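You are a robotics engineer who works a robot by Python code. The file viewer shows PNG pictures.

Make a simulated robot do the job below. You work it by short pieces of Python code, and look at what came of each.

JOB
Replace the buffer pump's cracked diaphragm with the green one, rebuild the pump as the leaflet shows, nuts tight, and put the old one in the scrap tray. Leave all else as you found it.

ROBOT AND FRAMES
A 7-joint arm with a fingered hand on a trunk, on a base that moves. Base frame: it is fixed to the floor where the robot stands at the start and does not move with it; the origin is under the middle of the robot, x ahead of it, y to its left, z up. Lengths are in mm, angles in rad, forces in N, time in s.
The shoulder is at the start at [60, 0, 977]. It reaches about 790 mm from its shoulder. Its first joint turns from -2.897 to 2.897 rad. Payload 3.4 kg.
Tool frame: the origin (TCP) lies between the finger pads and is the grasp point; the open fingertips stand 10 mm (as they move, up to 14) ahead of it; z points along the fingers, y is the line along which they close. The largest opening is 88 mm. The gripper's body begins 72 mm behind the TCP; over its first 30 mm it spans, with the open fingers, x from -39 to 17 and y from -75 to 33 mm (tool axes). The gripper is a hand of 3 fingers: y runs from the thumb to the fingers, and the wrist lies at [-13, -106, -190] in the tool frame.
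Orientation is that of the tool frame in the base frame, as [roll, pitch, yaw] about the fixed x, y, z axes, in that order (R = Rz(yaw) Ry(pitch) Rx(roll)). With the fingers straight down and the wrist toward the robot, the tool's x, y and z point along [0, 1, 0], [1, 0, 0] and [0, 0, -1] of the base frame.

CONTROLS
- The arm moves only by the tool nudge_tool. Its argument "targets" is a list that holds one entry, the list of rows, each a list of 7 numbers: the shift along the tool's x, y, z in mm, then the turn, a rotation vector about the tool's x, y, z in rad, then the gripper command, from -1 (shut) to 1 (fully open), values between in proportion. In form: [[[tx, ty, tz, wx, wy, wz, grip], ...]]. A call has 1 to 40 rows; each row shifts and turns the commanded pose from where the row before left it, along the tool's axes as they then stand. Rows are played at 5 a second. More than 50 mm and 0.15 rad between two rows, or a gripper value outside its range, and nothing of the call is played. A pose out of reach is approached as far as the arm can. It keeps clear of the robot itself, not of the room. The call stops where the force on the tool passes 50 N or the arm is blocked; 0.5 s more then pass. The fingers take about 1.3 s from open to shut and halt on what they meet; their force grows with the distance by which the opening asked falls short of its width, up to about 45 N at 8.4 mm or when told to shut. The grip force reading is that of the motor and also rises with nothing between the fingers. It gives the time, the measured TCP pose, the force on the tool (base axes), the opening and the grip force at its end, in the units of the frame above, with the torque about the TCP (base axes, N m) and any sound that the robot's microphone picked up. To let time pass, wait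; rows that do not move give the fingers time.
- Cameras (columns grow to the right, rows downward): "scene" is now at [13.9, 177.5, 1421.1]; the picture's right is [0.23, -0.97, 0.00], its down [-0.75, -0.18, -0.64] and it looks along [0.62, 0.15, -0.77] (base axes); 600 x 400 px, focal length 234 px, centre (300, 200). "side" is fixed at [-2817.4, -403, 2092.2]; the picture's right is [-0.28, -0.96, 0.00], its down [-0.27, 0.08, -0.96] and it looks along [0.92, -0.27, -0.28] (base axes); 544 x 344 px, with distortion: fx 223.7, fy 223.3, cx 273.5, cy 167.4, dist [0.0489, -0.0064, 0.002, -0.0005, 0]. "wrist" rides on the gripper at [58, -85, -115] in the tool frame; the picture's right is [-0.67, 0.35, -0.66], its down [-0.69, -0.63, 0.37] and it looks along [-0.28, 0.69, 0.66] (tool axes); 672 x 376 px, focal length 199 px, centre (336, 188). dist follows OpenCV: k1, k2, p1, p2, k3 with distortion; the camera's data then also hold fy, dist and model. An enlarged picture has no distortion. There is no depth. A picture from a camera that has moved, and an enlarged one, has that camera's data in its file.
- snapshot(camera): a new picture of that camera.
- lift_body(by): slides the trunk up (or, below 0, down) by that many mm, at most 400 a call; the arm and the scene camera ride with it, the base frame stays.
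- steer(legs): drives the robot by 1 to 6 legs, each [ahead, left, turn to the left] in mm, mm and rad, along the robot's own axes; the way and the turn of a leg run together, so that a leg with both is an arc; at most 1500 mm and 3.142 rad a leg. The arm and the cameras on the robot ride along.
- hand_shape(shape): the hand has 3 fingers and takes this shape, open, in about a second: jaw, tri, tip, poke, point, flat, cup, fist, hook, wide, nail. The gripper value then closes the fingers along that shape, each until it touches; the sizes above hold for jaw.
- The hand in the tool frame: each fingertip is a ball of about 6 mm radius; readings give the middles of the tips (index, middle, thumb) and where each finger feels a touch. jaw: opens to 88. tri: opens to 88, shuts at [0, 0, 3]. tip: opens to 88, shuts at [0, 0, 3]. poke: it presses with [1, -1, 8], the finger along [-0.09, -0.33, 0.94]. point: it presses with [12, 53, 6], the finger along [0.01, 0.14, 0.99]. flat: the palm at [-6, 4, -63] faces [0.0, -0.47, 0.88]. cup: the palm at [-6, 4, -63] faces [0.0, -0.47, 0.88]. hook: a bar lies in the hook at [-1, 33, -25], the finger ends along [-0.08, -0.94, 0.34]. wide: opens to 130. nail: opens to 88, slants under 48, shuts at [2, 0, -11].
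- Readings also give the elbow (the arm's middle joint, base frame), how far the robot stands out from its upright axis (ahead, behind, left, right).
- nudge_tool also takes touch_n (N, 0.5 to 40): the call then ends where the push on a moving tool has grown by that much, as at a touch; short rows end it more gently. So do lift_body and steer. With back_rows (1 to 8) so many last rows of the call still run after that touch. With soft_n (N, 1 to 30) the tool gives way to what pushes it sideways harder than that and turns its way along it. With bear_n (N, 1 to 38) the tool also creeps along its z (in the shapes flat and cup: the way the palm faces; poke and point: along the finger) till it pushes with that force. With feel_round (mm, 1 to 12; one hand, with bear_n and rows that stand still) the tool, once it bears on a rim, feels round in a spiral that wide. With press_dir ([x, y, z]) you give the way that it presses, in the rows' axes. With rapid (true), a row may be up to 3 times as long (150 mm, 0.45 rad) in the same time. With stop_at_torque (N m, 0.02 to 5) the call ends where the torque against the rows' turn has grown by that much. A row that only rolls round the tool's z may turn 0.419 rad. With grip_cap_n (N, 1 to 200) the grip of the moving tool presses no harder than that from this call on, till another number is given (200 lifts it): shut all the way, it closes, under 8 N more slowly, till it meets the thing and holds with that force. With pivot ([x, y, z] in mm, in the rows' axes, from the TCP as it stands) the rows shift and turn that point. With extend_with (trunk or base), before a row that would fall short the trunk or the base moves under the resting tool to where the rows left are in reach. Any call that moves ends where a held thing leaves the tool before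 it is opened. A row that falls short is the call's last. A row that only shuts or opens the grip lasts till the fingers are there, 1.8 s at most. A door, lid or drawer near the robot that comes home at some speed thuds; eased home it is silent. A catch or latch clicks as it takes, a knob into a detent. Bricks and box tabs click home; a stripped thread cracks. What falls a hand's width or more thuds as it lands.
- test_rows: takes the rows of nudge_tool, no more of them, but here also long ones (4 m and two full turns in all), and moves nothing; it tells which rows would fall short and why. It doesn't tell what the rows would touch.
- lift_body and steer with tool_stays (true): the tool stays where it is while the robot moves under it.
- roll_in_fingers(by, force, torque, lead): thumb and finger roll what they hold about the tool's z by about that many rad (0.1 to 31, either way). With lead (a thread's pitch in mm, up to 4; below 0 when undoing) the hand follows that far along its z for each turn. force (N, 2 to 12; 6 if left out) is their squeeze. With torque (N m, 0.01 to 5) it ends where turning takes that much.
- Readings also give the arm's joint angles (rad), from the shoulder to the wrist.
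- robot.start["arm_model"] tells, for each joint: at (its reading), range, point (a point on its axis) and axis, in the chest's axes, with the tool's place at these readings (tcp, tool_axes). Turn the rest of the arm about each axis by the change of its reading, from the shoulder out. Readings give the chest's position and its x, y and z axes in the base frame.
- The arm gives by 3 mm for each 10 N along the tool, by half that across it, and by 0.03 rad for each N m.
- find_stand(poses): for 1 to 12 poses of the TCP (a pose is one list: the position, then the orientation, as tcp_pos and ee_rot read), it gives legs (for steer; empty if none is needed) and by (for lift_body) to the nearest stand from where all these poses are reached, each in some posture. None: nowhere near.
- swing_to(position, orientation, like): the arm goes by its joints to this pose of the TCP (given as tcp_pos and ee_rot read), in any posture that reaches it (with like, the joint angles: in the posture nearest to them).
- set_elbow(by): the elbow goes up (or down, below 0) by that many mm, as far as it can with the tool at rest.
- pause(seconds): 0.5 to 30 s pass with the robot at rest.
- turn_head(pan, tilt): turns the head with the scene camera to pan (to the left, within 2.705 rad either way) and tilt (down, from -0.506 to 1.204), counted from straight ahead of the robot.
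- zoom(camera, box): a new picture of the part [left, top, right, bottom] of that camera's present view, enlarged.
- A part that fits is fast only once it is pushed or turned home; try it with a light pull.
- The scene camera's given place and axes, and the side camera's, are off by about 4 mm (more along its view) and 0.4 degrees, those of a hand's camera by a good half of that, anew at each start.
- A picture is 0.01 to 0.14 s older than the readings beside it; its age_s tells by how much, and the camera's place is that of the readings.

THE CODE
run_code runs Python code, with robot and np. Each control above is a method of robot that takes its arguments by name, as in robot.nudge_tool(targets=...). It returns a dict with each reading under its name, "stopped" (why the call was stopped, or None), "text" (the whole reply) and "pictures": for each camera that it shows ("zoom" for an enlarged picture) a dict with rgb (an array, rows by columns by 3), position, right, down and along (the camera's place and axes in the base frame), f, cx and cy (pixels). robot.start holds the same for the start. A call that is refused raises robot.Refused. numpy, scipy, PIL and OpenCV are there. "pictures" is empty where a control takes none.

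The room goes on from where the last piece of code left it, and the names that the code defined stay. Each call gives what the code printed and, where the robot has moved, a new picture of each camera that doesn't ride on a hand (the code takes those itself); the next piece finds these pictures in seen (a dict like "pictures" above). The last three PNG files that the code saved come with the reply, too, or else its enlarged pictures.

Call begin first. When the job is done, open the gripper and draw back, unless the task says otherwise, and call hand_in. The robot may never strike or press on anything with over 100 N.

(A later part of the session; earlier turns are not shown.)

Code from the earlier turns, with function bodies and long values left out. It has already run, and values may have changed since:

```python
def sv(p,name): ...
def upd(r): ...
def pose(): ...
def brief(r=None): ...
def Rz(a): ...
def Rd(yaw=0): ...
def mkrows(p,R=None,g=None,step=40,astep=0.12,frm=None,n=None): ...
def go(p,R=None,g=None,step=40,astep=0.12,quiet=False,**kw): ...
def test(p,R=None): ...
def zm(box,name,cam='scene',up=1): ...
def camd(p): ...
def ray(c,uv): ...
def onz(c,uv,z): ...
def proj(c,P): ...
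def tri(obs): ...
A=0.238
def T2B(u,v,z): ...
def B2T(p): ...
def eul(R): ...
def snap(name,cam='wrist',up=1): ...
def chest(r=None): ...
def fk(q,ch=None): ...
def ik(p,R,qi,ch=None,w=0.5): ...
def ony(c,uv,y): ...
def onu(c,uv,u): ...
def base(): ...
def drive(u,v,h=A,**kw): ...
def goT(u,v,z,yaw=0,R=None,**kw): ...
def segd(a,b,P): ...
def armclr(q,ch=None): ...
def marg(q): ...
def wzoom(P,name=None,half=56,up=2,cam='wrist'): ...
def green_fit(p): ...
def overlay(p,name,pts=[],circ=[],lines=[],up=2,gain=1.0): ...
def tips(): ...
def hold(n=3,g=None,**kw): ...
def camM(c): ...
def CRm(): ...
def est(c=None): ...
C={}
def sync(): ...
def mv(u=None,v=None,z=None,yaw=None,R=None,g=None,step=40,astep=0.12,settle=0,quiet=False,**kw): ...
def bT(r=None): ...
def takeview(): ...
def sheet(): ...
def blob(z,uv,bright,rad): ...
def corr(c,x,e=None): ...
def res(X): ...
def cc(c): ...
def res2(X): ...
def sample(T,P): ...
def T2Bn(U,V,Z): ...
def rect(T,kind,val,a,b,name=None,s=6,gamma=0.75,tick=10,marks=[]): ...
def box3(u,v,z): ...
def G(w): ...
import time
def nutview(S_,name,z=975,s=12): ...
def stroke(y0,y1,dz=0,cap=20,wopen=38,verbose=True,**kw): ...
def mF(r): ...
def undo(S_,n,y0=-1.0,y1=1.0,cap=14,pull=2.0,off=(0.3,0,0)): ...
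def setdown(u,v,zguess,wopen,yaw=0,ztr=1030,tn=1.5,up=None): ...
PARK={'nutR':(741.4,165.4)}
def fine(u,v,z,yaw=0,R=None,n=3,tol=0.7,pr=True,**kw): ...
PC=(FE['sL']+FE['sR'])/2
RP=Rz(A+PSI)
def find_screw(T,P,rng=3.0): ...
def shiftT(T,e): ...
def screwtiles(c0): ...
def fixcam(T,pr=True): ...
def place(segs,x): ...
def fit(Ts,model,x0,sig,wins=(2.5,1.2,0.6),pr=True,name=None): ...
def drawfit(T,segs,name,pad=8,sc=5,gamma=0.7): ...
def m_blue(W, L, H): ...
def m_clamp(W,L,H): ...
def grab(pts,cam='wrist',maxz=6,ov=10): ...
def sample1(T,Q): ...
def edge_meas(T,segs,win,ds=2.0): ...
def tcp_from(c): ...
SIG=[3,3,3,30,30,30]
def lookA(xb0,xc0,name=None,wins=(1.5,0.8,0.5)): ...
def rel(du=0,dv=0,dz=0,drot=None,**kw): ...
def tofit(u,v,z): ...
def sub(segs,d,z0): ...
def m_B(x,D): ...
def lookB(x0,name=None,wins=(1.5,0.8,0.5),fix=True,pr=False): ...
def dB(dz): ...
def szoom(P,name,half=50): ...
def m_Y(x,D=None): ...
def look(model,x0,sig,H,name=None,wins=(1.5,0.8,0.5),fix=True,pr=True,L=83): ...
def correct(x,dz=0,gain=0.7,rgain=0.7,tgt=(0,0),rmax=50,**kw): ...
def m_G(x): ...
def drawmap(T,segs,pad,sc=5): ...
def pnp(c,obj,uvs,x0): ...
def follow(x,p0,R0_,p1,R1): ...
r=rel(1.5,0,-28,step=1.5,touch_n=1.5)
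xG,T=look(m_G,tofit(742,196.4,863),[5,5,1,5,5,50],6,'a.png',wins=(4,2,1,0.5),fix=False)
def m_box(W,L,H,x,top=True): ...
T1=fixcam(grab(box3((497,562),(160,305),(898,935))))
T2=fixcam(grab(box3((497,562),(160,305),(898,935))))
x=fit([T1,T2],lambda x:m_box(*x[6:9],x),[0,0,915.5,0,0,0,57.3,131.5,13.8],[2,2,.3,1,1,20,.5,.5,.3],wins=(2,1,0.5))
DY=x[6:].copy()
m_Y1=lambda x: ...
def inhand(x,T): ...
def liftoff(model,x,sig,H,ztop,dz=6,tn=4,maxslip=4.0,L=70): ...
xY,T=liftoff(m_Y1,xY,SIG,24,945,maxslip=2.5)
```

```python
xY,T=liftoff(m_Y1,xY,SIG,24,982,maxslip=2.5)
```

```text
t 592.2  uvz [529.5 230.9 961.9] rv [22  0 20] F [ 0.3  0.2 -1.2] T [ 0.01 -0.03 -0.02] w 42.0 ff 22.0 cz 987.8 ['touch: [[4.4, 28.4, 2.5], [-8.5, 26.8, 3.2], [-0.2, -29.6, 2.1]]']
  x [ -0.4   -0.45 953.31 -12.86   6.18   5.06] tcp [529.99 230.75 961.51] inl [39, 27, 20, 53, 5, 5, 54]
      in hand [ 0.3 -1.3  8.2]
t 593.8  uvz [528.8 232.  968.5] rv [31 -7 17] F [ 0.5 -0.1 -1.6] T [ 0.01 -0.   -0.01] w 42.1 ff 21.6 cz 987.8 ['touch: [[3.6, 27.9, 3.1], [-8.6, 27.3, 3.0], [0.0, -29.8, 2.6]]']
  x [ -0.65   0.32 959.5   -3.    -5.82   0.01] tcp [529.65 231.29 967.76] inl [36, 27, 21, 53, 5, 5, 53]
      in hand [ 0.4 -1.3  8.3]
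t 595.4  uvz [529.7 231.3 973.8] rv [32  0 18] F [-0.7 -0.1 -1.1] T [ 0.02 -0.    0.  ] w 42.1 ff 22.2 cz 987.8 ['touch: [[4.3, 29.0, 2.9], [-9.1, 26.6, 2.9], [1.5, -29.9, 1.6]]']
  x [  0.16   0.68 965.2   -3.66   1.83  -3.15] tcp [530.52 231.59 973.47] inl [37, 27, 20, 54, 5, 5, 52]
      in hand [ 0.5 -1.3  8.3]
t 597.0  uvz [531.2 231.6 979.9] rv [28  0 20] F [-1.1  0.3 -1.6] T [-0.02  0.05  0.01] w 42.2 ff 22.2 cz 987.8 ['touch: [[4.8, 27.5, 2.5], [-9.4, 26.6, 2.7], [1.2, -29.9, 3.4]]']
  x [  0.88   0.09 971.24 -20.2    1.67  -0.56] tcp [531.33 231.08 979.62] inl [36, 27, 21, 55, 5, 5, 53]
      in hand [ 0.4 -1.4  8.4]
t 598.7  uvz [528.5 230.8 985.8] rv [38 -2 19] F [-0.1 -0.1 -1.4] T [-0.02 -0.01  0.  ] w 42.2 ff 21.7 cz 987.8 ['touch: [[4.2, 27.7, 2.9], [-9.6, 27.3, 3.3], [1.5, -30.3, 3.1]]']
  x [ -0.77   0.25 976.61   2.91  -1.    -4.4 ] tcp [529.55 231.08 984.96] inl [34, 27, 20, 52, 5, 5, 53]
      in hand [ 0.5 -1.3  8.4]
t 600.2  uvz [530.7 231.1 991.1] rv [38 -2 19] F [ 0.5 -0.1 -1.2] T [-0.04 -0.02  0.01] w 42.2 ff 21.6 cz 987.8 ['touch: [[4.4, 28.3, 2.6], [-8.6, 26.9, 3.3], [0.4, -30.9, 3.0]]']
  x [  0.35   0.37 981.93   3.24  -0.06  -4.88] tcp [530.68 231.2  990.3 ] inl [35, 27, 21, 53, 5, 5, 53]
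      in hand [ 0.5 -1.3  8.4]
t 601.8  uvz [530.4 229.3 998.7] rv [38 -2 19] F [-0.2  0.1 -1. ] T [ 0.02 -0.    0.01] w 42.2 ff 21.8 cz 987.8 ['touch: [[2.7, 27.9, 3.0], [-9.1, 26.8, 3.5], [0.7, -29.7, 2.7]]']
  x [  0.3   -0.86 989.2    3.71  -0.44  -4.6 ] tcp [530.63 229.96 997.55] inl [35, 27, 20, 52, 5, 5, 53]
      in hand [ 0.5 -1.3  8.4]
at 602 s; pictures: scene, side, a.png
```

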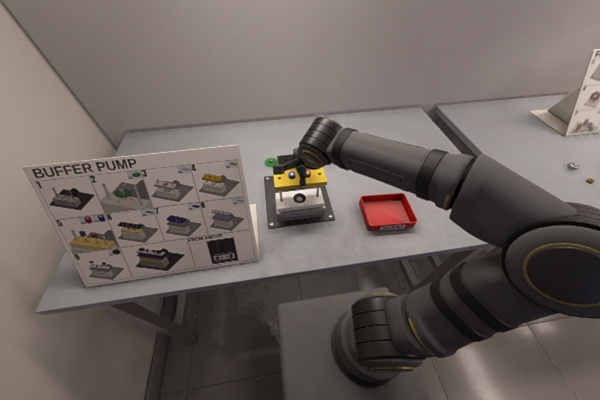

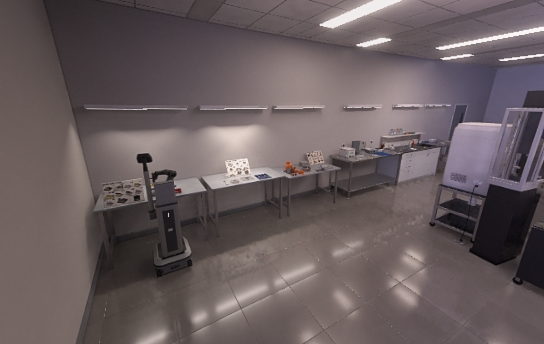

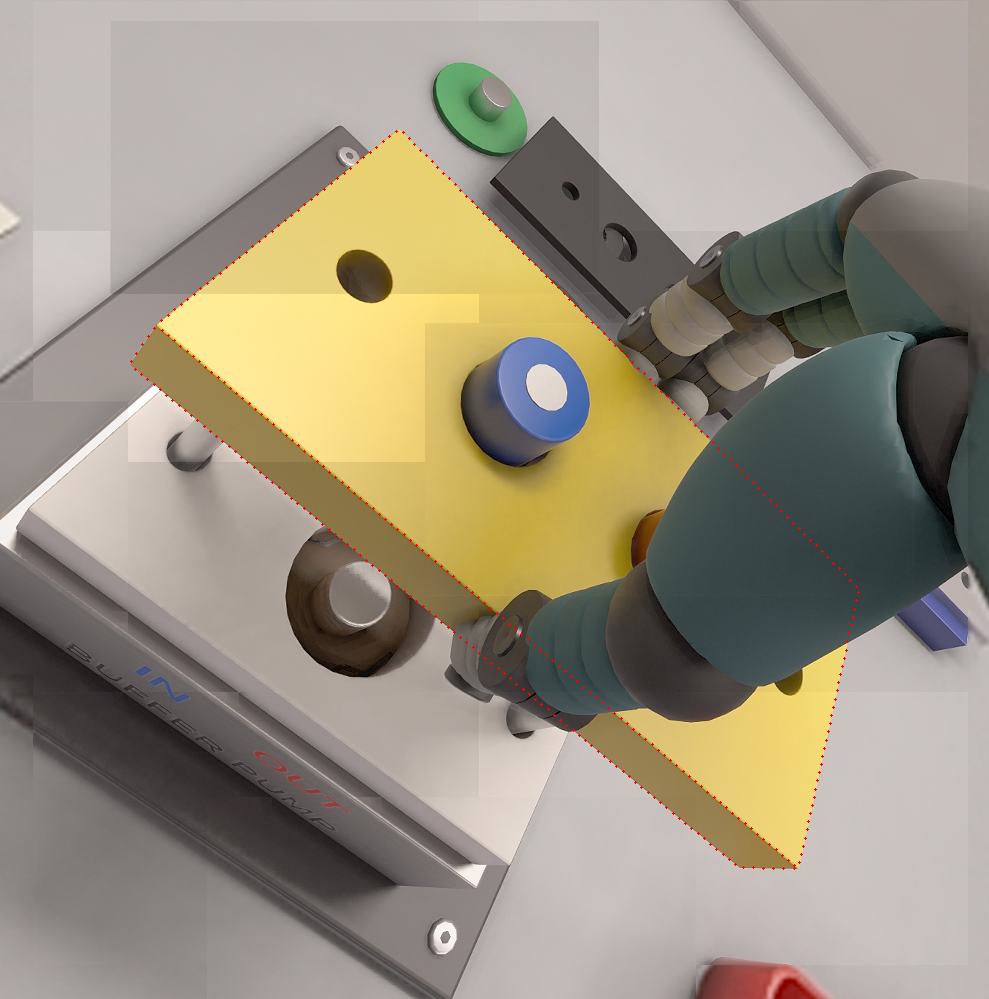

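```python
def carry(u,v,zdown,ztr=1015,step=14):
    if B2T(C['p'])[2]<ztr: mv(z=ztr,step=10,quiet=True)
    mv(u,v,step=step,quiet=True); mv(z=zdown,step=12,settle=2)
def release(w=74,up=70):
    hold(2,g=-1,grip_cap_n=5); hold(1,g=G(57)); hold(1,g=G(w)); hold(2); bT(); rel(dz=up,step=10,quiet=True)
sync(); carry(640,15,872)
r=mv(z=850,step=1,touch_n=2.5); 
rel(dz=0.5,quiet=True); release(); mv(R=Rd(A),settle=2,quiet=True)
xY,T=look(m_Y1,tofit(640,15,849),[5,5,1,5,5,50],24,'b.png',wins=(3,1.5,0.5),fix=False,L=70); PARK['Y']=xY.copy()
mv(z=1020,quiet=True); mv(529,231.5,1020,quiet=True); fine(529,231.5,985); T1=fixcam(grab(box3((497,562),(160,305),(898,920))))
rect(T1,'top',915.3,(150,315),(485,575),'a.png',gamma=0.6)
```

```text
t 609.7  uvz [641.5  15.9 872.8] rv [40 -2 19] F [ 0.1 -0.2 -1.7] T [-0.01  0.01  0.01] w 42.4 ff 22.3 cz 988.4 ['touch: [[4.3, 28.1, 3.1], [-9.7, 27.6, 3.2], [0.3, -30.3, 2.8]]']
t 613.4 stopped in row 16: the force on the tool changed by as much as was ask uvz [641.   14.9 860.3] rv [38 -2 19] F [-0.1 -0.8 -0.7] T [ 0.01 -0.01  0.01] w 42.7 ff 21.9 cz 988.4 ['touch: [[4.6, 28.1, 2.5], [-10.3, 27.7, 2.3], [-1.4, -30.2, 3.5]]']
t 617.7  uvz [640.2  15.  859.4] rv [38 -2 19] F [-0.2  0.   0.6] T [-0.   -0.02 -0.02] w 73.2 ff 0.1 cz 987.5 
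  x [ 109.65 -215.53  849.18   -1.65    0.59    7.84] tcp [641.89  13.44 927.81] inl [58, 27, 9, 64, 5, 5, 60]
fine [530.04 231.56 985.68] rv [ 0. -2.  3.]
fix [('FL', 116), ('FR', 130), ('BL', 83), ('BR', 77)] e [ 0.04 -0.24 -0.01] [-0.4  0.8 -1. ] res 0.2
at 627 s; pictures: scene, side, b.png, a.png
```

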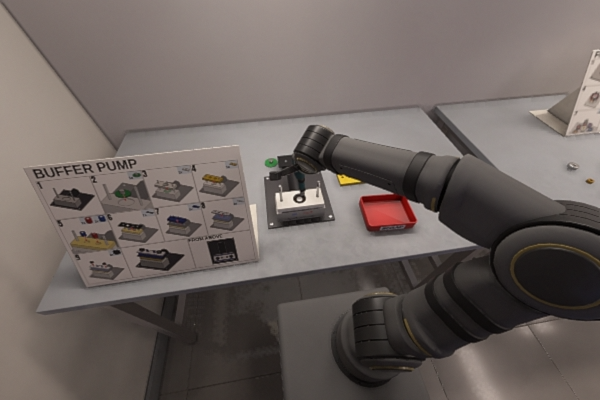

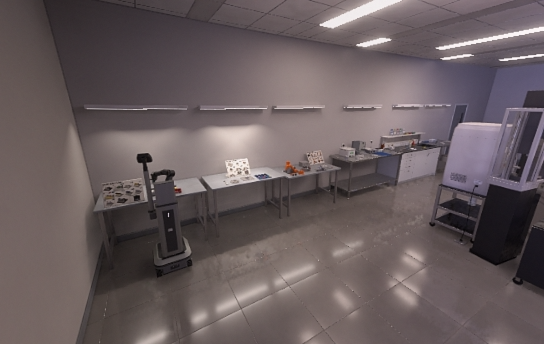

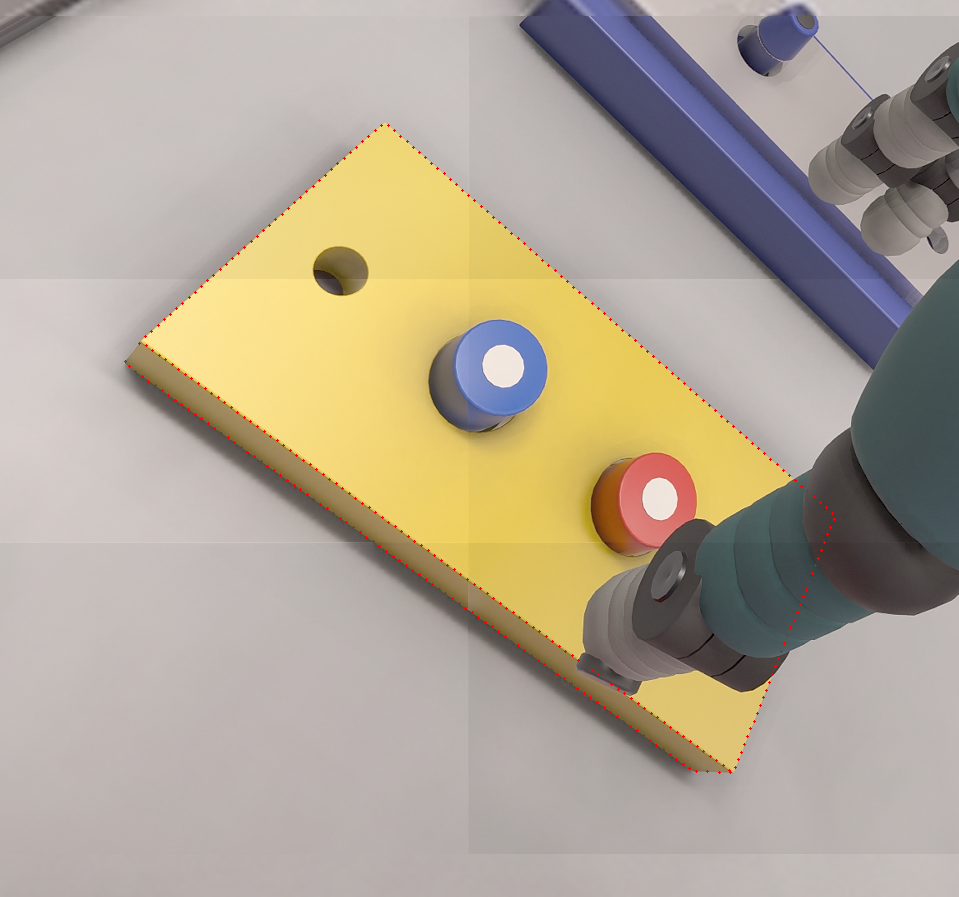

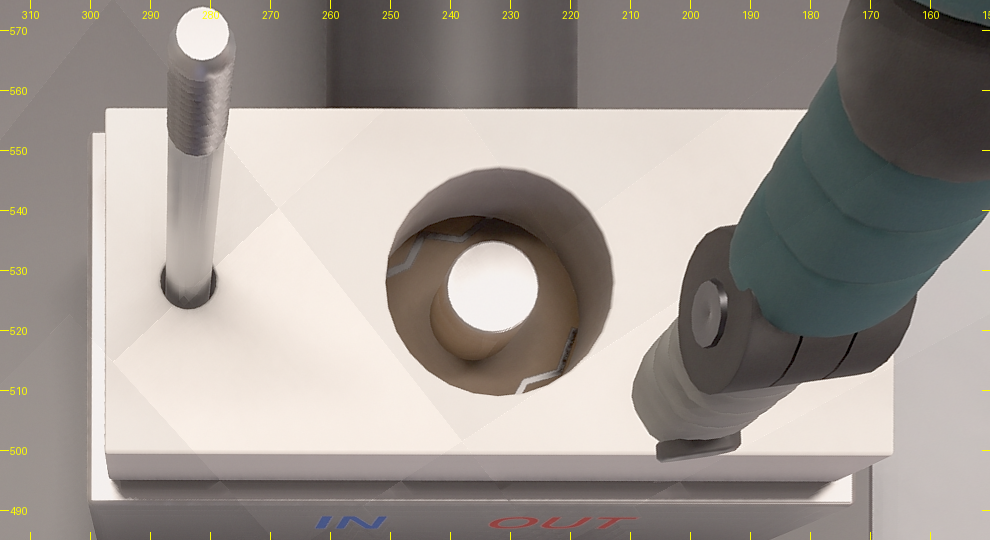

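```python
hold(1,g=G(66))
mv(z=924,step=6,touch_n=3,settle=2,quiet=True); fine(528.3,232.2,921)
T2=fixcam(grab(box3((497,562),(160,305),(898,920))))
x=fit([T1,T2],lambda x:m_box(*x[6:9],x),[-0.8,0,899.3,0,0,0,57.6,131.6,15.9],[2,2,.3,1,1,20,.5,.5,.3],wins=(1.5,0.8,0.5)); print(x)
DW=x[6:].copy(); xW=x[:6].copy(); m_W=lambda x:m_box(*DW,x)
hold(1,g=G(62))
r=mv(z=910,step=0.8,touch_n=1.5); print(r.get('touch'))
hold(1,g=-1,grip_cap_n=25); hold(3); bT()
xW,T=look(m_W,xW,SIG,18,wins=(1.5,0.8,0.5),L=70); print(inhand(xW,T))
xW,T=liftoff(m_W,xW,SIG,18,912,maxslip=1.2)
```

```text
fine [528.45 232.14 920.18] rv [-1. -6.  6.]
fix [('FL', 111), ('FR', 144), ('BL', 77)] e [ 1.07 -0.48 -0.01] [-1.4  1.3 -1.9] res 0.6
inl 419/440 per edge [(95, 0.01), (54, -0.07), (25, 0.01), (114, 0.01), (12, 0.05), (12, -0.11), (115, 0.01)]
[ -0.86   0.03 899.43  -1.13   0.11  -0.27  57.73 131.65  15.48]
t 637.7 stopped in row 12: the force on the tool changed by as much as was ask uvz [527.6 233.1 913.8] rv [-2 -6  4] F [0.5 0.2 0.9] T [-0.   -0.05  0.01] w 63.0 ff 0.1 cz 988.4 ['touch: [[1.0, 40.1, 9.0], -, -]']
[[1.0, 40.1, 9.0], None, None]
t 639.9  uvz [528.4 231.7 915.3] rv [ 0 -6  4] F [1.2 0.3 1.1] T [ 0.01 -0.01 -0.03] w 47.8 ff 25.3 cz 988.4 ['touch: [[5.7, 28.1, 3.2], [-10.3, 27.6, 2.1], [0.2, -30.3, 3.4]]']
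  x [ -0.83  -0.18 899.29  -2.14  -1.36   0.02] tcp [528.75 231.32 913.91] inl [35, 27, 18, 50, 6, 6, 53]
[ 0.16 -0.61 14.61]
t 641.1  uvz [528.1 231.8 917. ] rv [-2 -6  5] F [ 0.2 -1.1 -1.9] T [ 0.04  0.01 -0.03] w 47.7 ff 25.5 cz 988.4 ['touch: [[6.9, 28.3, 3.2], [-10.0, 27.4, 2.6], [-0.8, -30.5, 2.6]]']
  x [ -0.12   0.7  901.71  -4.55   2.92  11.58] tcp [529.75 232.51 916.5 ] inl [35, 27, 17, 52, 6, 6, 51]
      in hand [-0.2 -0.9 14.8]
t 642.7  uvz [529.8 231.8 922. ] rv [ 1 -9 -8] F [-0.2 -1.5 -2.4] T [-0.   -0.02 -0.05] w 47.7 ff 24.6 cz 988.4 ['touch: [[5.5, 27.7, 3.1], [-10.1, 27.1, 2.4], [-1.0, -30.2, 3.3]]']
  x [  0.56   1.46 907.08   3.3    1.61  -2.69] tcp [530.73 232.46 921.63] inl [33, 20, 16, 50, 1, 6, 53]
      in hand [ 0.6 -1.2 14.5]
t 644.3  uvz [528.1 231.  928.7] rv [ 1 -9 -6] F [ 2.   1.2 -2.2] T [ 0.02  0.01 -0.03] w 46.9 ff 25.1 cz 988.4 ['touch: [[5.4, 28.6, 3.4], [-9.6, 28.4, 3.3], [0.0, -29.6, 3.1]]']
  x [ -1.19   0.48 912.64 -39.73   0.2   -6.19] tcp [528.85 230.98 927.07] inl [24, 20, 19, 53, 1, 6, 53]
      in hand [ 1.1 -1.1 14.4]
at 644 s; pictures: scene, side, a.png
```

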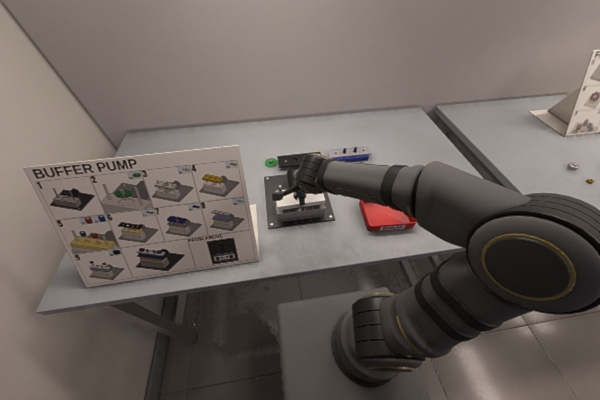

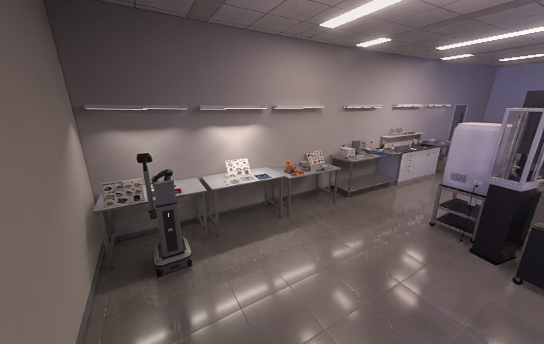

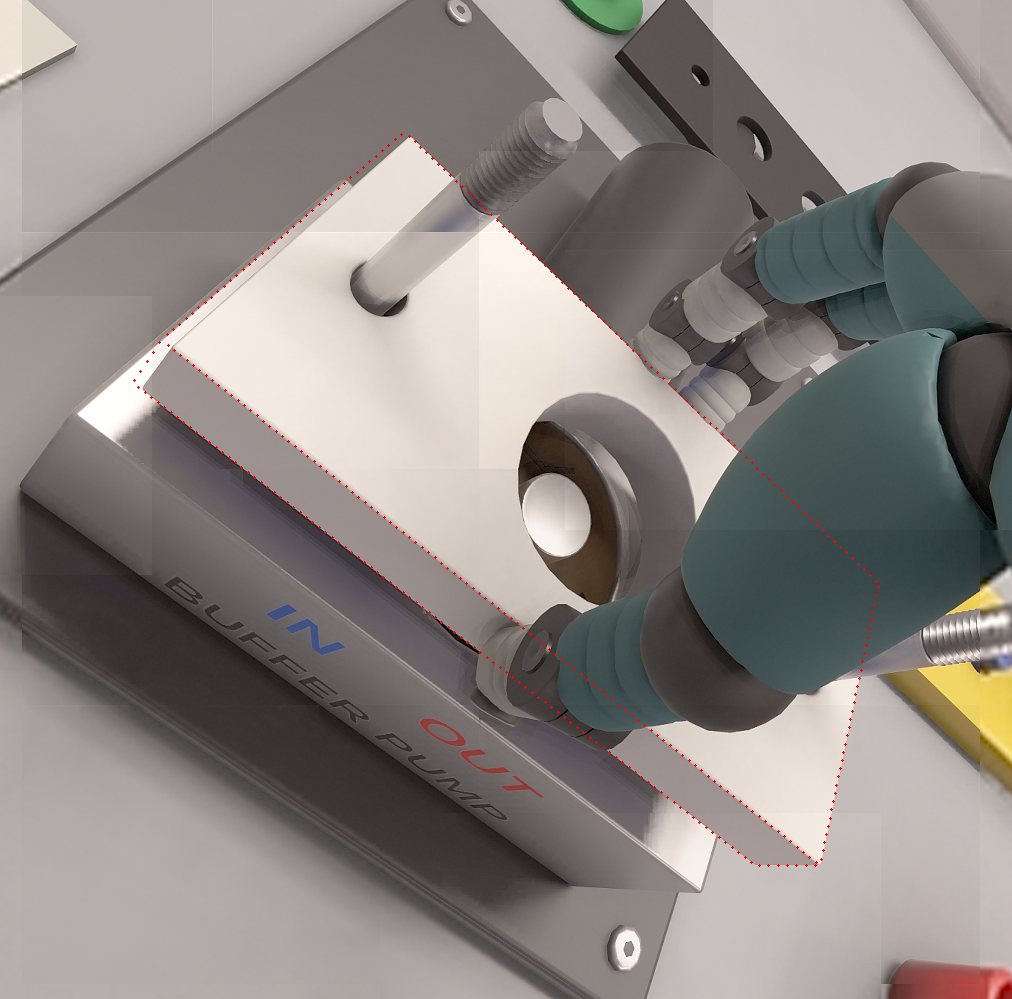

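```python
def score(T,model,x):
    MM=edge_meas(T,model(x),0.35); sg=np.array(model(x)); rr=np.array([abs((sg[m[0],0]*(1-m[1])+sg[m[0],1]*m[1])@m[2]-m[3]) for m in MM]); si=np.array([m[0] for m in MM])
    cnt=np.array([int((rr[si==k]<0.17).sum()) for k in range(len(sg))]); return np.sqrt(cnt).sum(),cnt
def best_fit(T,model,starts,sig,wins=(0.9,0.5),good=None):
    res=[]
    for x0 in starts:
        try: x=fit([T],model,x0,sig,wins=wins,pr=False)
        except Exception as ex: continue
        s_,cnt=score(T,model,x); res.append((s_,x,cnt))
        if good is not None and s_>good: break
    return max(res,key=lambda a:a[0])
TR={}
def track(model,x,H,L=70,name=None,fix=True,sig=SIG,pr=True):
    """x: pose at the time of TR['tcp']"""
    p1,R1=pose(); xg=follow(x,*TR['tcp'],p1,R1); cen=B2T(PC+RP@xg[:3])
    T=grab(box3((cen[0]-32,cen[0]+32),(cen[1]-L,cen[1]+L),(xg[2]-2,xg[2]+H)))
    if fix: T=fixcam(T,pr=False)
    p,R=tcp_from(T[0]); xg=follow(x,*TR['tcp'],p,R); st=[]
    for t in (0,-14,14,-28,28,-45,45,-65,65):
        for yw in (0,-12,12):
            y=xg.copy(); y[3]+=t; y[5]+=yw; st.append(y)
    s_,x,cnt=best_fit(T,model,st,sig,good=TR.get('good'))
    TR['tcp']=(p,R); h=R.T@(PC+RP@x[:3]-p); TR['h']=h; TR['s']=s_
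    if pr: print('  x',x.round(2),'hand',h.round(1),'sc %.1f'%s_,cnt)
    if name: drawfit(T,model(x),name,pad=25,gamma=0.6)
    return x,T
def liftoff(model,x,H,ztop,dz=6,tn=4,maxslip=2,L=70):
    z0=TR['h'][2];k=0
    while x[2]<ztop:
        big=max(abs(x[3]),abs(x[4]))>45
        r,xp=correct(x,0 if big else dz,gain=0.6,rgain=0.5,step=1.5,touch_n=tn,settle=2)
        x,T=track(model,x,H,L=L); k+=1
        if r['stopped'] or max(abs(x[3]),abs(x[4]))>80 or TR['h'][2]-z0>maxslip or k>20 or TR['s']<TR['good']-5: print('HALT'); break
    drawfit(T,model(x),'a.png',pad=30,gamma=0.6)
    return x,T
TR['tcp']=tcp_from(T[0]); TR['good']=None
xW[1]-=1.0; t0=time.time(); xW,T=track(m_W,xW,18,name='a.png'); print(time.time()-t0)
```

```text
x [ -0.92  -0.76 912.13 -26.27  -0.75   0.35] hand [-0.1 -0.8 14.9] sc 34.4 [35 24 18 51  6  6 54]
23.858449697494507
at 644 s; pictures: a.png
```

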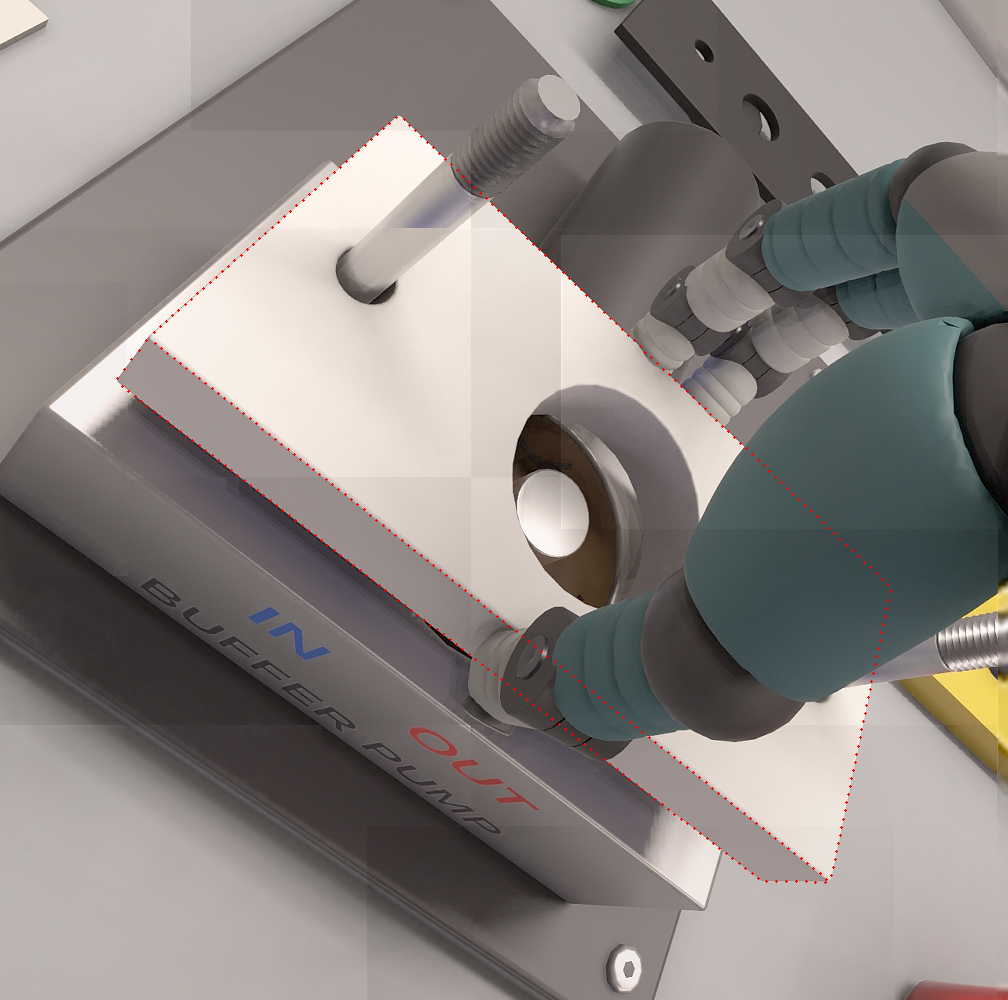

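```python
TR['good']=33.3
xW,T=liftoff(m_W,xW,18,982,dz=7,maxslip=1.3)
```

```text
t 645.9  uvz [528.8 231.5 935.5] rv [ 9 -2 -3] F [ 0.2  0.4 -1.8] T [0.03 0.01 0.04] w 46.9 ff 24.8 cz 988.4 ['touch: [[5.7, 28.0, 2.4], [-9.5, 28.1, 2.8], [0.5, -29.1, 3.3]]']
  x [ -0.93  -0.17 919.94 -15.35   6.45  -1.16] hand [ 0.1 -1.  14.8] sc 32.8 [35 11 18 51  6  6 53]
t 647.5  uvz [529.2 232.  942.2] rv [17 -4 -3] F [ 1.3 -0.3 -1.6] T [-0.01 -0.03  0.04] w 46.2 ff 24.7 cz 988.4 ['touch: [[4.2, 28.5, 3.5], [-9.0, 28.0, 2.9], [0.1, -29.9, 3.0]]']
  x [ -0.2    0.1  927.79  23.51  -0.22 -15.71] hand [ 0.5 -0.9 14.8] sc 33.6 [34 27 18 44  4  6 52]
t 649.1  uvz [528.3 231.6 950.2] rv [ 8 -7  4] F [ 0.5  0.5 -1.1] T [-0.03  0.01  0.01] w 46.3 ff 25.0 cz 988.4 ['touch: [[3.7, 27.8, 2.8], [-9.0, 27.9, 3.4], [-0.5, -29.5, 2.3]]']
  x [ -0.62  -0.64 935.08   5.45  -2.75  -2.99] hand [-0.  -1.  14.8] sc 34.6 [39 27 18 47  5  6 54]
t 650.7  uvz [529.8 231.8 956.4] rv [ 5 -7  1] F [ 0.4 -0.  -0.9] T [-0.02  0.01  0.  ] w 46.0 ff 24.9 cz 988.4 ['touch: [[4.3, 28.3, 3.1], [-8.2, 28.9, 3.0], [-0.9, -30.1, 3.0]]']
  x [ -0.06  -0.67 941.    -5.26  -0.06  15.67] hand [-0.4 -1.  14.8] sc 34.6 [40 27 16 49  6  6 51]
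t 652.5  uvz [530.1 232.5 963.5] rv [ 5 -8 -4] F [-0.6 -0.  -1.2] T [-0.04  0.03  0.03] w 46.0 ff 25.0 cz 988.4 ['touch: [[5.3, 27.4, 2.4], [-9.5, 28.8, 2.3], [-0.6, -29.9, 2.9]]']
  x [  0.56  -0.39 949.29   1.22  -1.04  -2.82] hand [-0.5 -1.1 14.8] sc 34.5 [38 27 18 48  5  6 53]
t 654.1  uvz [529.6 231.7 970.7] rv [ 5 -8 -6] F [ 0.5  0.2 -1.1] T [ 0.02 -0.    0.01] w 46.0 ff 24.9 cz 988.4 ['touch: [[4.6, 27.9, 2.9], [-9.7, 28.1, 3.2], [-1.0, -29.8, 2.9]]']
  x [  0.01  -0.28 955.52   0.08  -0.77  -7.34] hand [-0.5 -1.1 14.9] sc 35.0 [38 27 19 51  6  6 52]
t 655.6  uvz [529.  233.1 977.6] rv [ 5 -8 -4] F [-0.4  0.1 -1.3] T [-0.01  0.    0.03] w 46.0 ff 24.8 cz 988.4 ['touch: [[5.2, 27.4, 3.3], [-10.2, 27.0, 2.9], [-0.8, -29.9, 3.1]]']
  x [  0.5    0.04 962.85  -6.93  -0.01  -5.83] hand [-0.6 -1.1 14.9] sc 34.9 [39 27 19 51  5  6 53]
t 657.3  uvz [529.8 231.5 986.8] rv [ 14 -10   5] F [ 0.3 -0.1 -1.5] T [-0.01 -0.03  0.01] w 46.0 ff 25.1 cz 988.4 ['touch: [[5.0, 26.8, 2.7], [-10.7, 27.9, 2.5], [-0.4, -29.7, 2.9]]']
  x [ -0.13   0.22 970.92   3.65  -3.84   2.71] hand [-0.6 -1.1 14.9] sc 34.1 [37 27 19 51  3  6 51]
t 658.8  uvz [528.2 234.3 993.2] rv [ 14 -10   5] F [ 0.3 -0.2 -1.2] T [0.   0.   0.02] w 46.1 ff 25.4 cz 988.4 ['touch: [[4.7, 28.4, 2.4], [-10.5, 28.4, 3.8], [-1.7, -30.6, 3.2]]']
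  x [ -0.43   0.36 977.38   0.14  -1.2   30.63] hand [-1.2 -1.2 14.9] sc 34.7 [39 27 18 52  5  6 51]
t 660.4  uvz [528.7 231.8 998.8] rv [ 11 -10 -13] F [-0.1 -0.2 -1.3] T [-0.    0.03  0.02] w 46.2 ff 25.2 cz 988.4 ['touch: [[5.3, 28.4, 2.9], [-10.2, 27.6, 2.9], [0.2, -30.5, 2.4]]']
  x [ -0.67   0.38 983.58   4.95  -5.35 -11.53] hand [-0.3 -1.2 15. ] sc 34.9 [36 27 18 52  6  6 54]
at 660 s; pictures: scene, side, a.png
```

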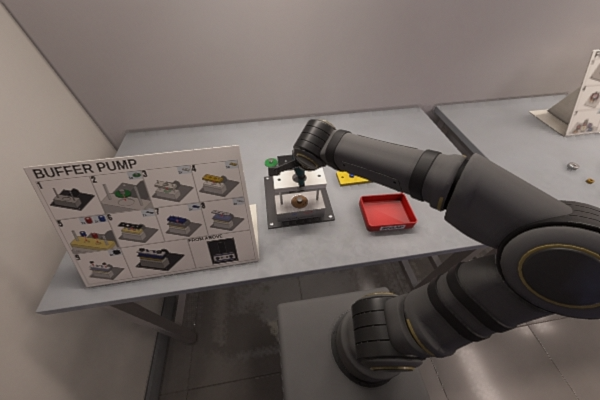

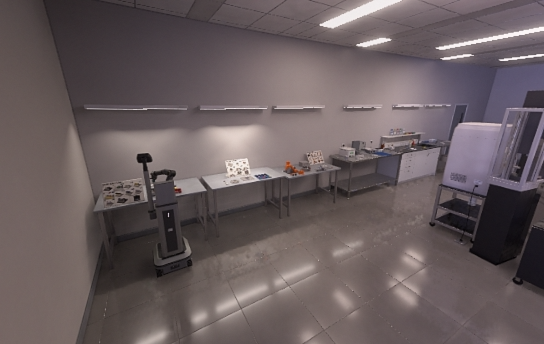

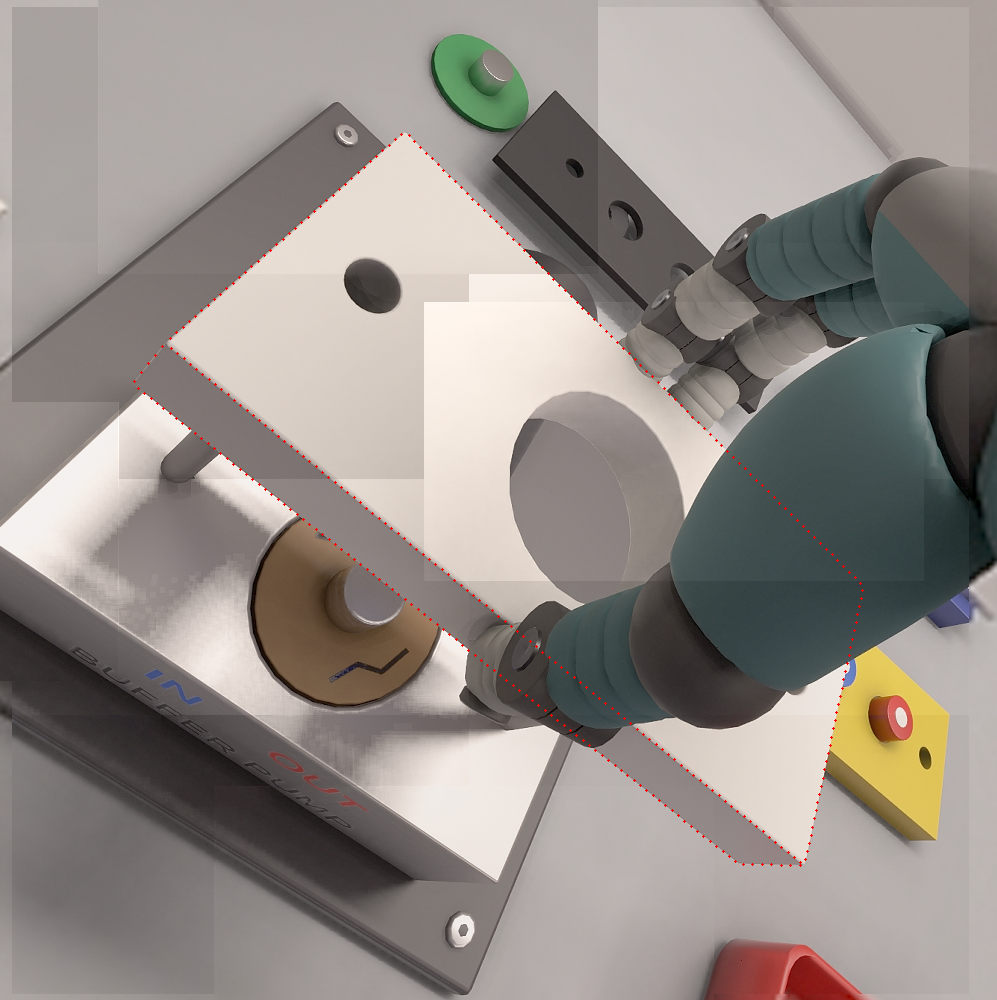

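```python
sync(); mv(z=1012,step=10,quiet=True); mv(570,40,1012,step=14,quiet=True); carry(640,-150,880,ztr=1000)
r=mv(z=855,step=1,touch_n=2.5)
release(); mv(R=Rd(A),settle=2,quiet=True)
xW,T=look(m_W,tofit(640,-150,849),[5,5,1,5,5,50],18,'b.png',wins=(3,1.5,0.5),fix=False,L=70); PARK['W']=xW.copy()
mv(z=1020,quiet=True); mv(500,-70,1020,settle=2,quiet=True)
T=grab(box3((410,570),(-130,50),(850,880)),maxz=3); rect(T,'top',875,(-140,60),(400,580),'c.png',s=4)
mv(529,231.5,1020,quiet=True); upd(robot.hand_shape(shape='tip')); hold(1,g=G(30)); fine(529,231.5,985); T1=fixcam(grab(box3((497,562),(195,270),(895,915))))
rect(T1,'top',899.4,(190,275),(490,570),'a.png',s=11,gamma=0.7,marks=[(529.07,231.6,23),(529.07,231.6,24)])
```

```text
t 671.0  uvz [ 641.6 -148.7  879.5] rv [ 11 -11 -12] F [ 0.4 -0.5 -1.7] T [-0.01 -0.04  0.02] w 46.2 ff 24.6 cz 987.8 ['touch: [[5.0, 27.9, 3.2], [-10.3, 28.5, 2.8], [-0.8, -30.9, 3.5]]']
t 675.0 stopped in row 17: the force on the tool changed by as much as was ask uvz [ 640.7 -149.9  865.1] rv [ 11  -9 -12] F [ 0.7  0.  -1.3] T [-0.03  0.03  0.05] w 46.2 ff 24.6 cz 987.8 ['touch: [[5.9, 27.7, 2.8], [-10.3, 27.8, 2.6], [-0.3, -29.3, 2.8]]']
t 677.9  uvz [ 641.4 -149.   864.1] rv [ 11  -9 -12] F [ 0.1 -0.1  0. ] T [ 0.02  0.01 -0.02] w 76.6 ff 0.1 cz 987.8 
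  x [ 110.09 -380.37  848.68    0.02    2.06   -2.36] tcp [ 639.99 -149.39  932.54] inl [56, 27, 10, 64, 6, 4, 58]
fine [528.89 229.83 985.88] rv [-2. -2.  0.]
fix [('FL', 139), ('FR', 144), ('BL', 78), ('BR', 90)] e [ 1.26  0.61 -0.44] [ 0.1 -0.4  0.4] res 0.5
at 691 s; pictures: scene, side, b.png, c.png, a.png
```

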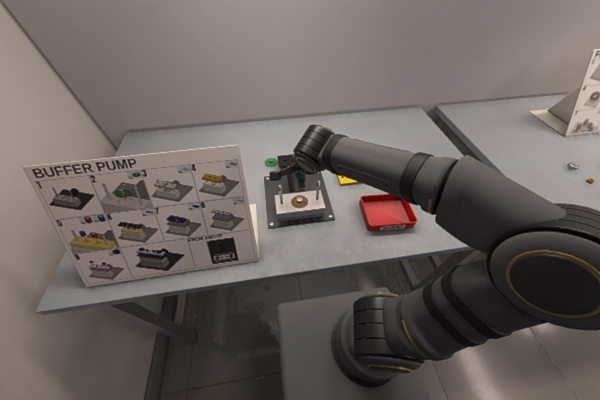

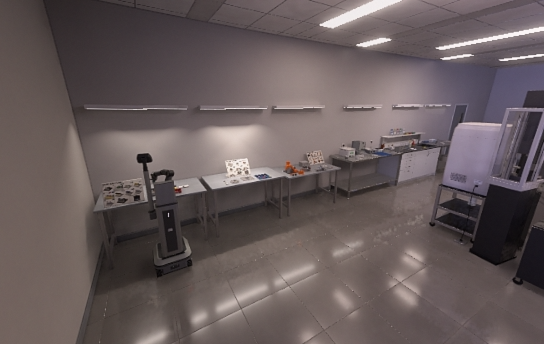

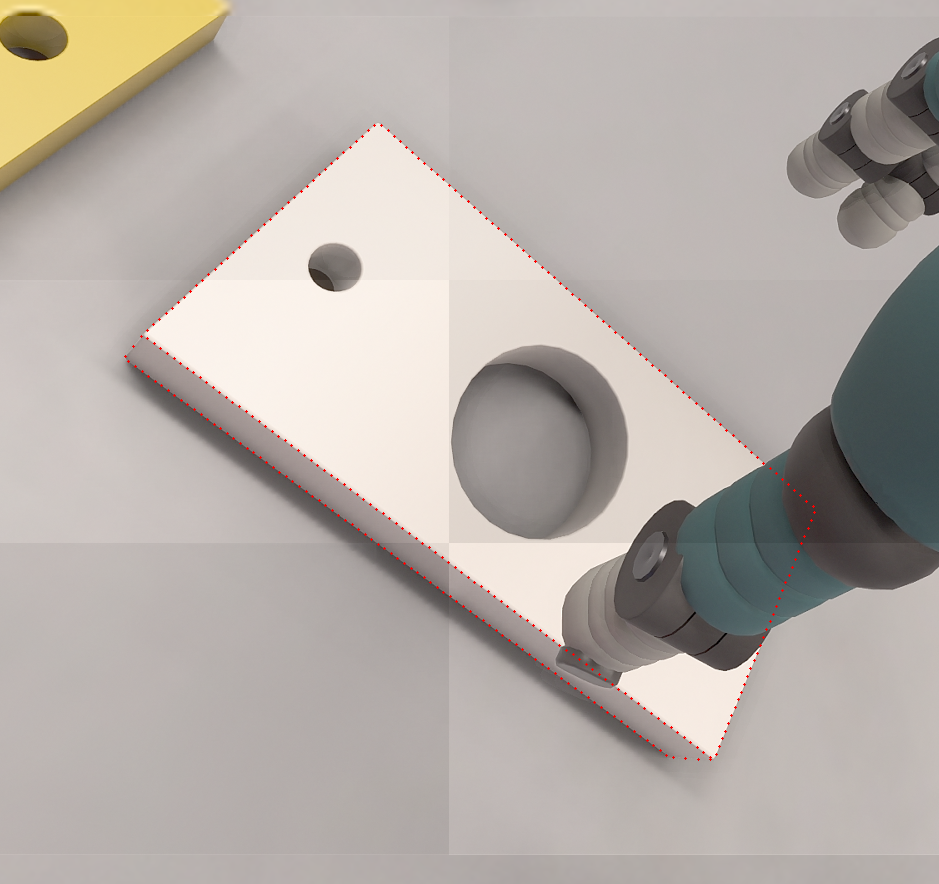

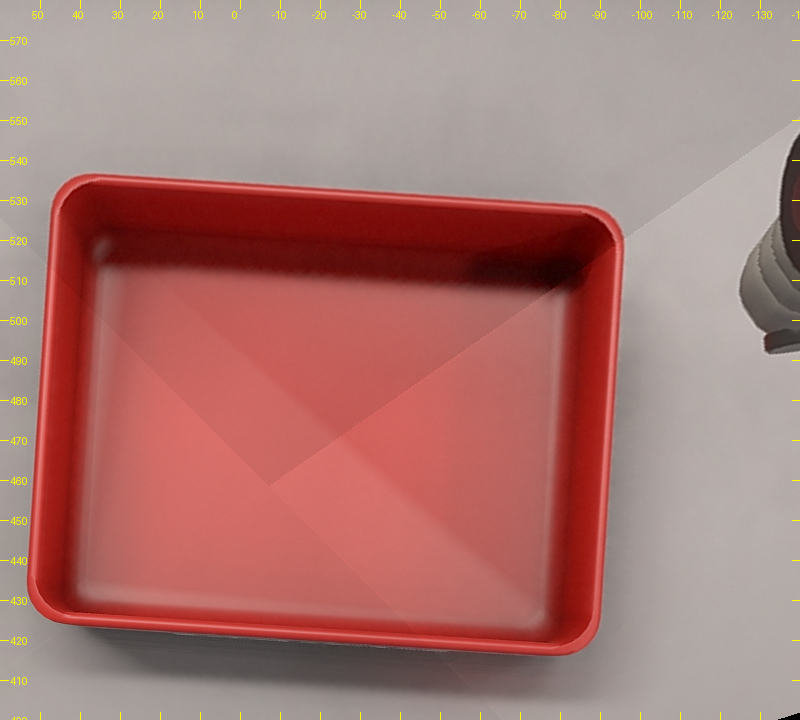

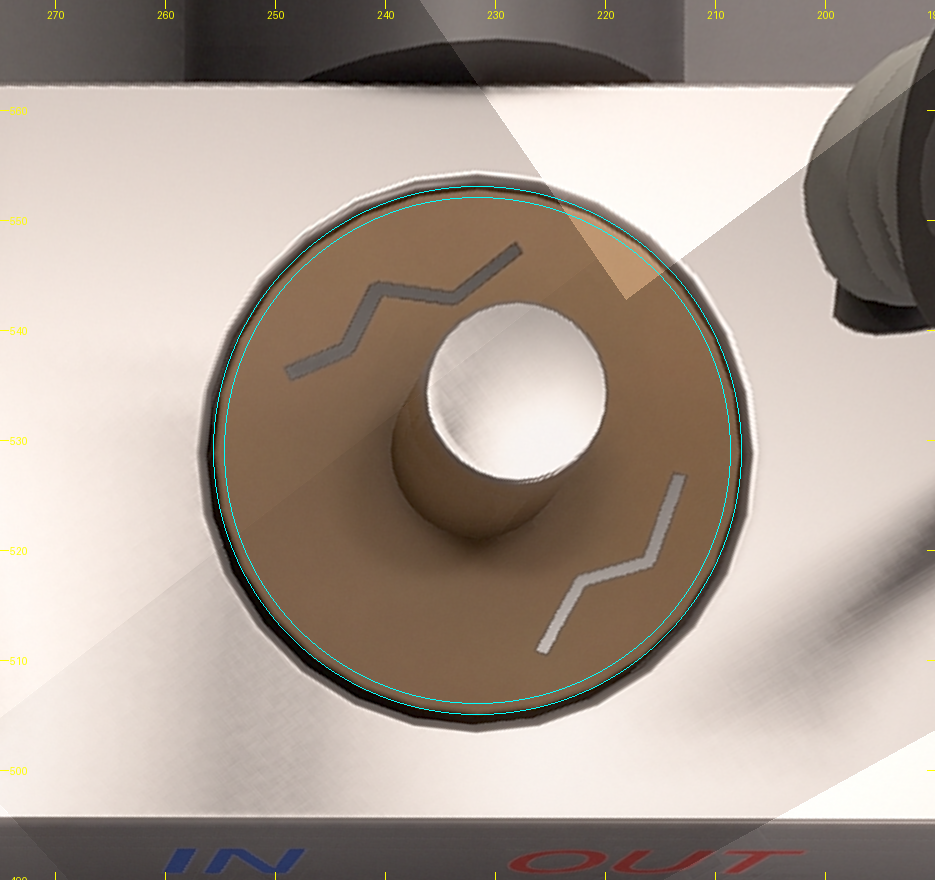

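```python
mv(z=925,step=10,touch_n=3,settle=1,quiet=True); fine(528.3,231.0,920)
r=mv(z=909,step=1,touch_n=1.5); print(r.get('touch')); rel(dz=0.8,quiet=True)
hold(1,g=G(19)); hold(1,g=-1,grip_cap_n=12); hold(3); bT()
T=fixcam(grab(box3((500,558),(203,260),(895,915)))); print(B2T(tcp_from(T[0])[0]))
r=rel(dz=12,step=1.5,touch_n=5,settle=2)
z=wzoom(pose()[0],'a.png',half=80)
```

```text
fine [528.47 230.85 919.37] rv [-8. -6.  1.]
t 700.2 stopped in row 11: the force on the tool changed by as much as was ask uvz [528.5 231.1 909.9] rv [-7 -6  1] F [-0.2  1.2  2.6] T [ 0.04  0.02 -0.01] w 29.8 ff 0.1 cz 987.2 ['touch: [-, -, [3.1, -24.2, 10.2]]']
[None, None, [3.1, -24.2, 10.2]]
t 704.1  uvz [527.4 230.1 909.6] rv [-9 -6  1] F [ 0.4 -1.4  0.2] T [ 0.02 -0.03 -0.01] w 13.7 ff 11.5 cz 987.2 ['touch: [[2.1, 7.9, 3.2], -, [1.8, -8.6, 1.9]]']
fix [('FL', 119), ('FR', 144), ('BL', 70)] e [ 0.19 -0.74 -0.24] [-0.7  0.2 -0.3] res 0.1
[529.47 230.32 909.88]
t 706.3  uvz [528.8 232.3 922.8] rv [-9 -6  1] F [-0.2 -0.  -0.3] T [-0.   -0.02  0.  ] w 13.7 ff 12.3 cz 987.2 ['touch: [[1.6, 7.5, 2.9], -, [0.9, -8.1, 2.0]]']
at 706 s; pictures: scene, side, a.png
```

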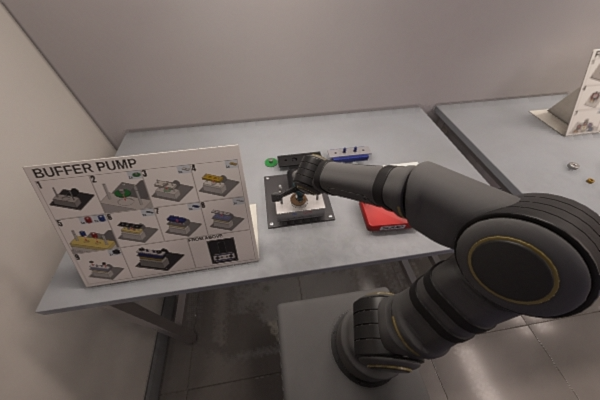

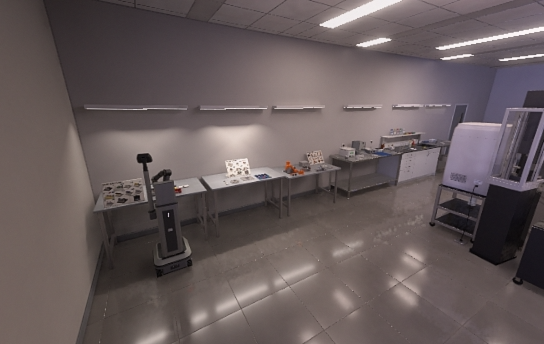

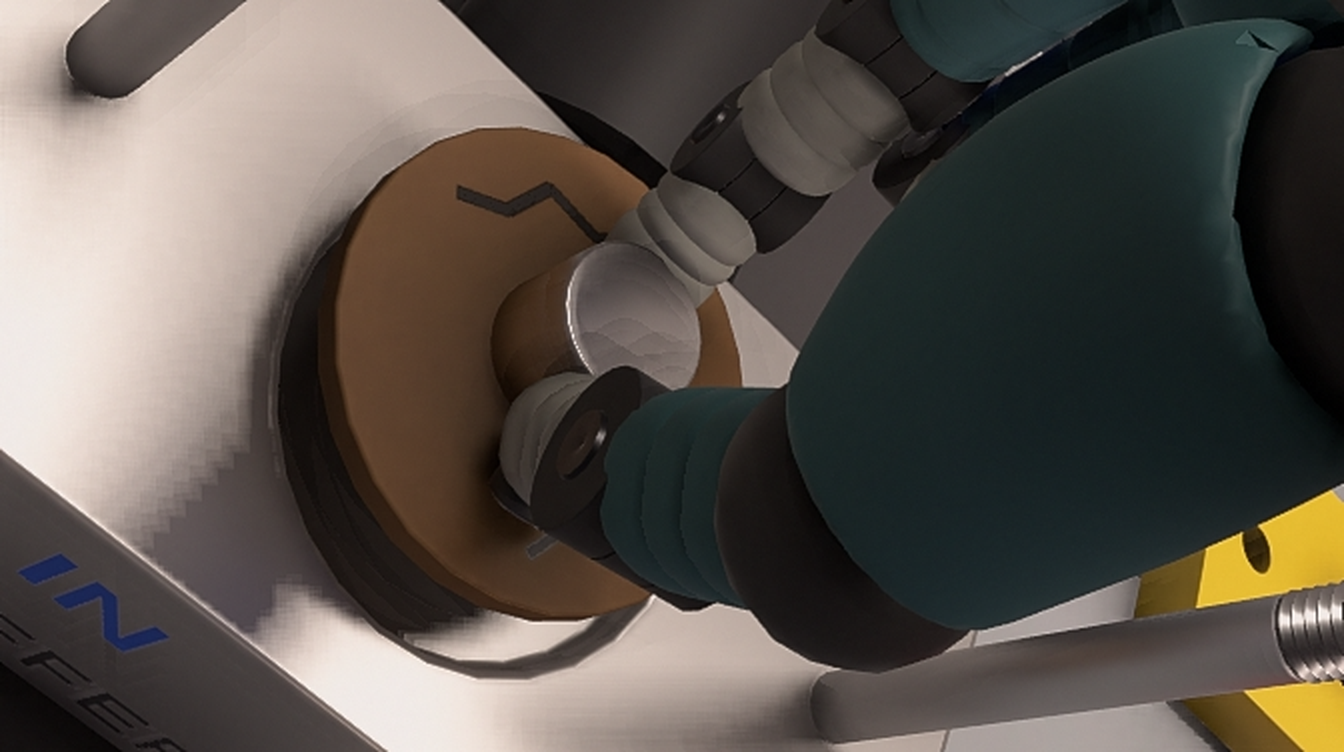

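```python
mv(z=1010,step=15,quiet=True); mv(479,-21,1000,step=20,quiet=True); r=mv(z=885,step=12,settle=2); print(r['joint angles'])
r=mv(z=855,step=1.2,touch_n=1.5)
hold(1,g=G(30)); hold(2); mv(z=960,step=10,settle=2)
z=wzoom(T2B(479,-21,855),'a.png',half=130)
```

```text
t 714.2  uvz [478.9 -25.  885.7] rv [-7 -3  2] F [-0.  -0.1 -0.6] T [-0.02 -0.04 -0.02] w 12.5 ff 12.1 cz 988.2 ['touch: [[2.3, 7.2, 2.9], -, [1.4, -8.1, 1.0]]']
[2.164, 1.072, 1.796, 2.353, -1.241, 0.738, 0.281]
t 718.2 stopped in row 18: the force on the tool changed by as much as was ask uvz [480.1 -22.5 867.8] rv [-7 -3  2] F [0.1 0.5 0.6] T [0.   0.01 0.06] w 12.1 ff 12.2 cz 988.2 ['touch: [[1.2, 7.8, 2.9], -, [1.3, -7.8, 2.4]]']
t 722.8  uvz [479.2 -19.7 959.9] rv [-7 -3  2] F [0.1 0.4 0.5] T [0.01 0.01 0.02] w 32.2 ff 0.1 cz 988.2
at 723 s; pictures: scene, side, a.png
```

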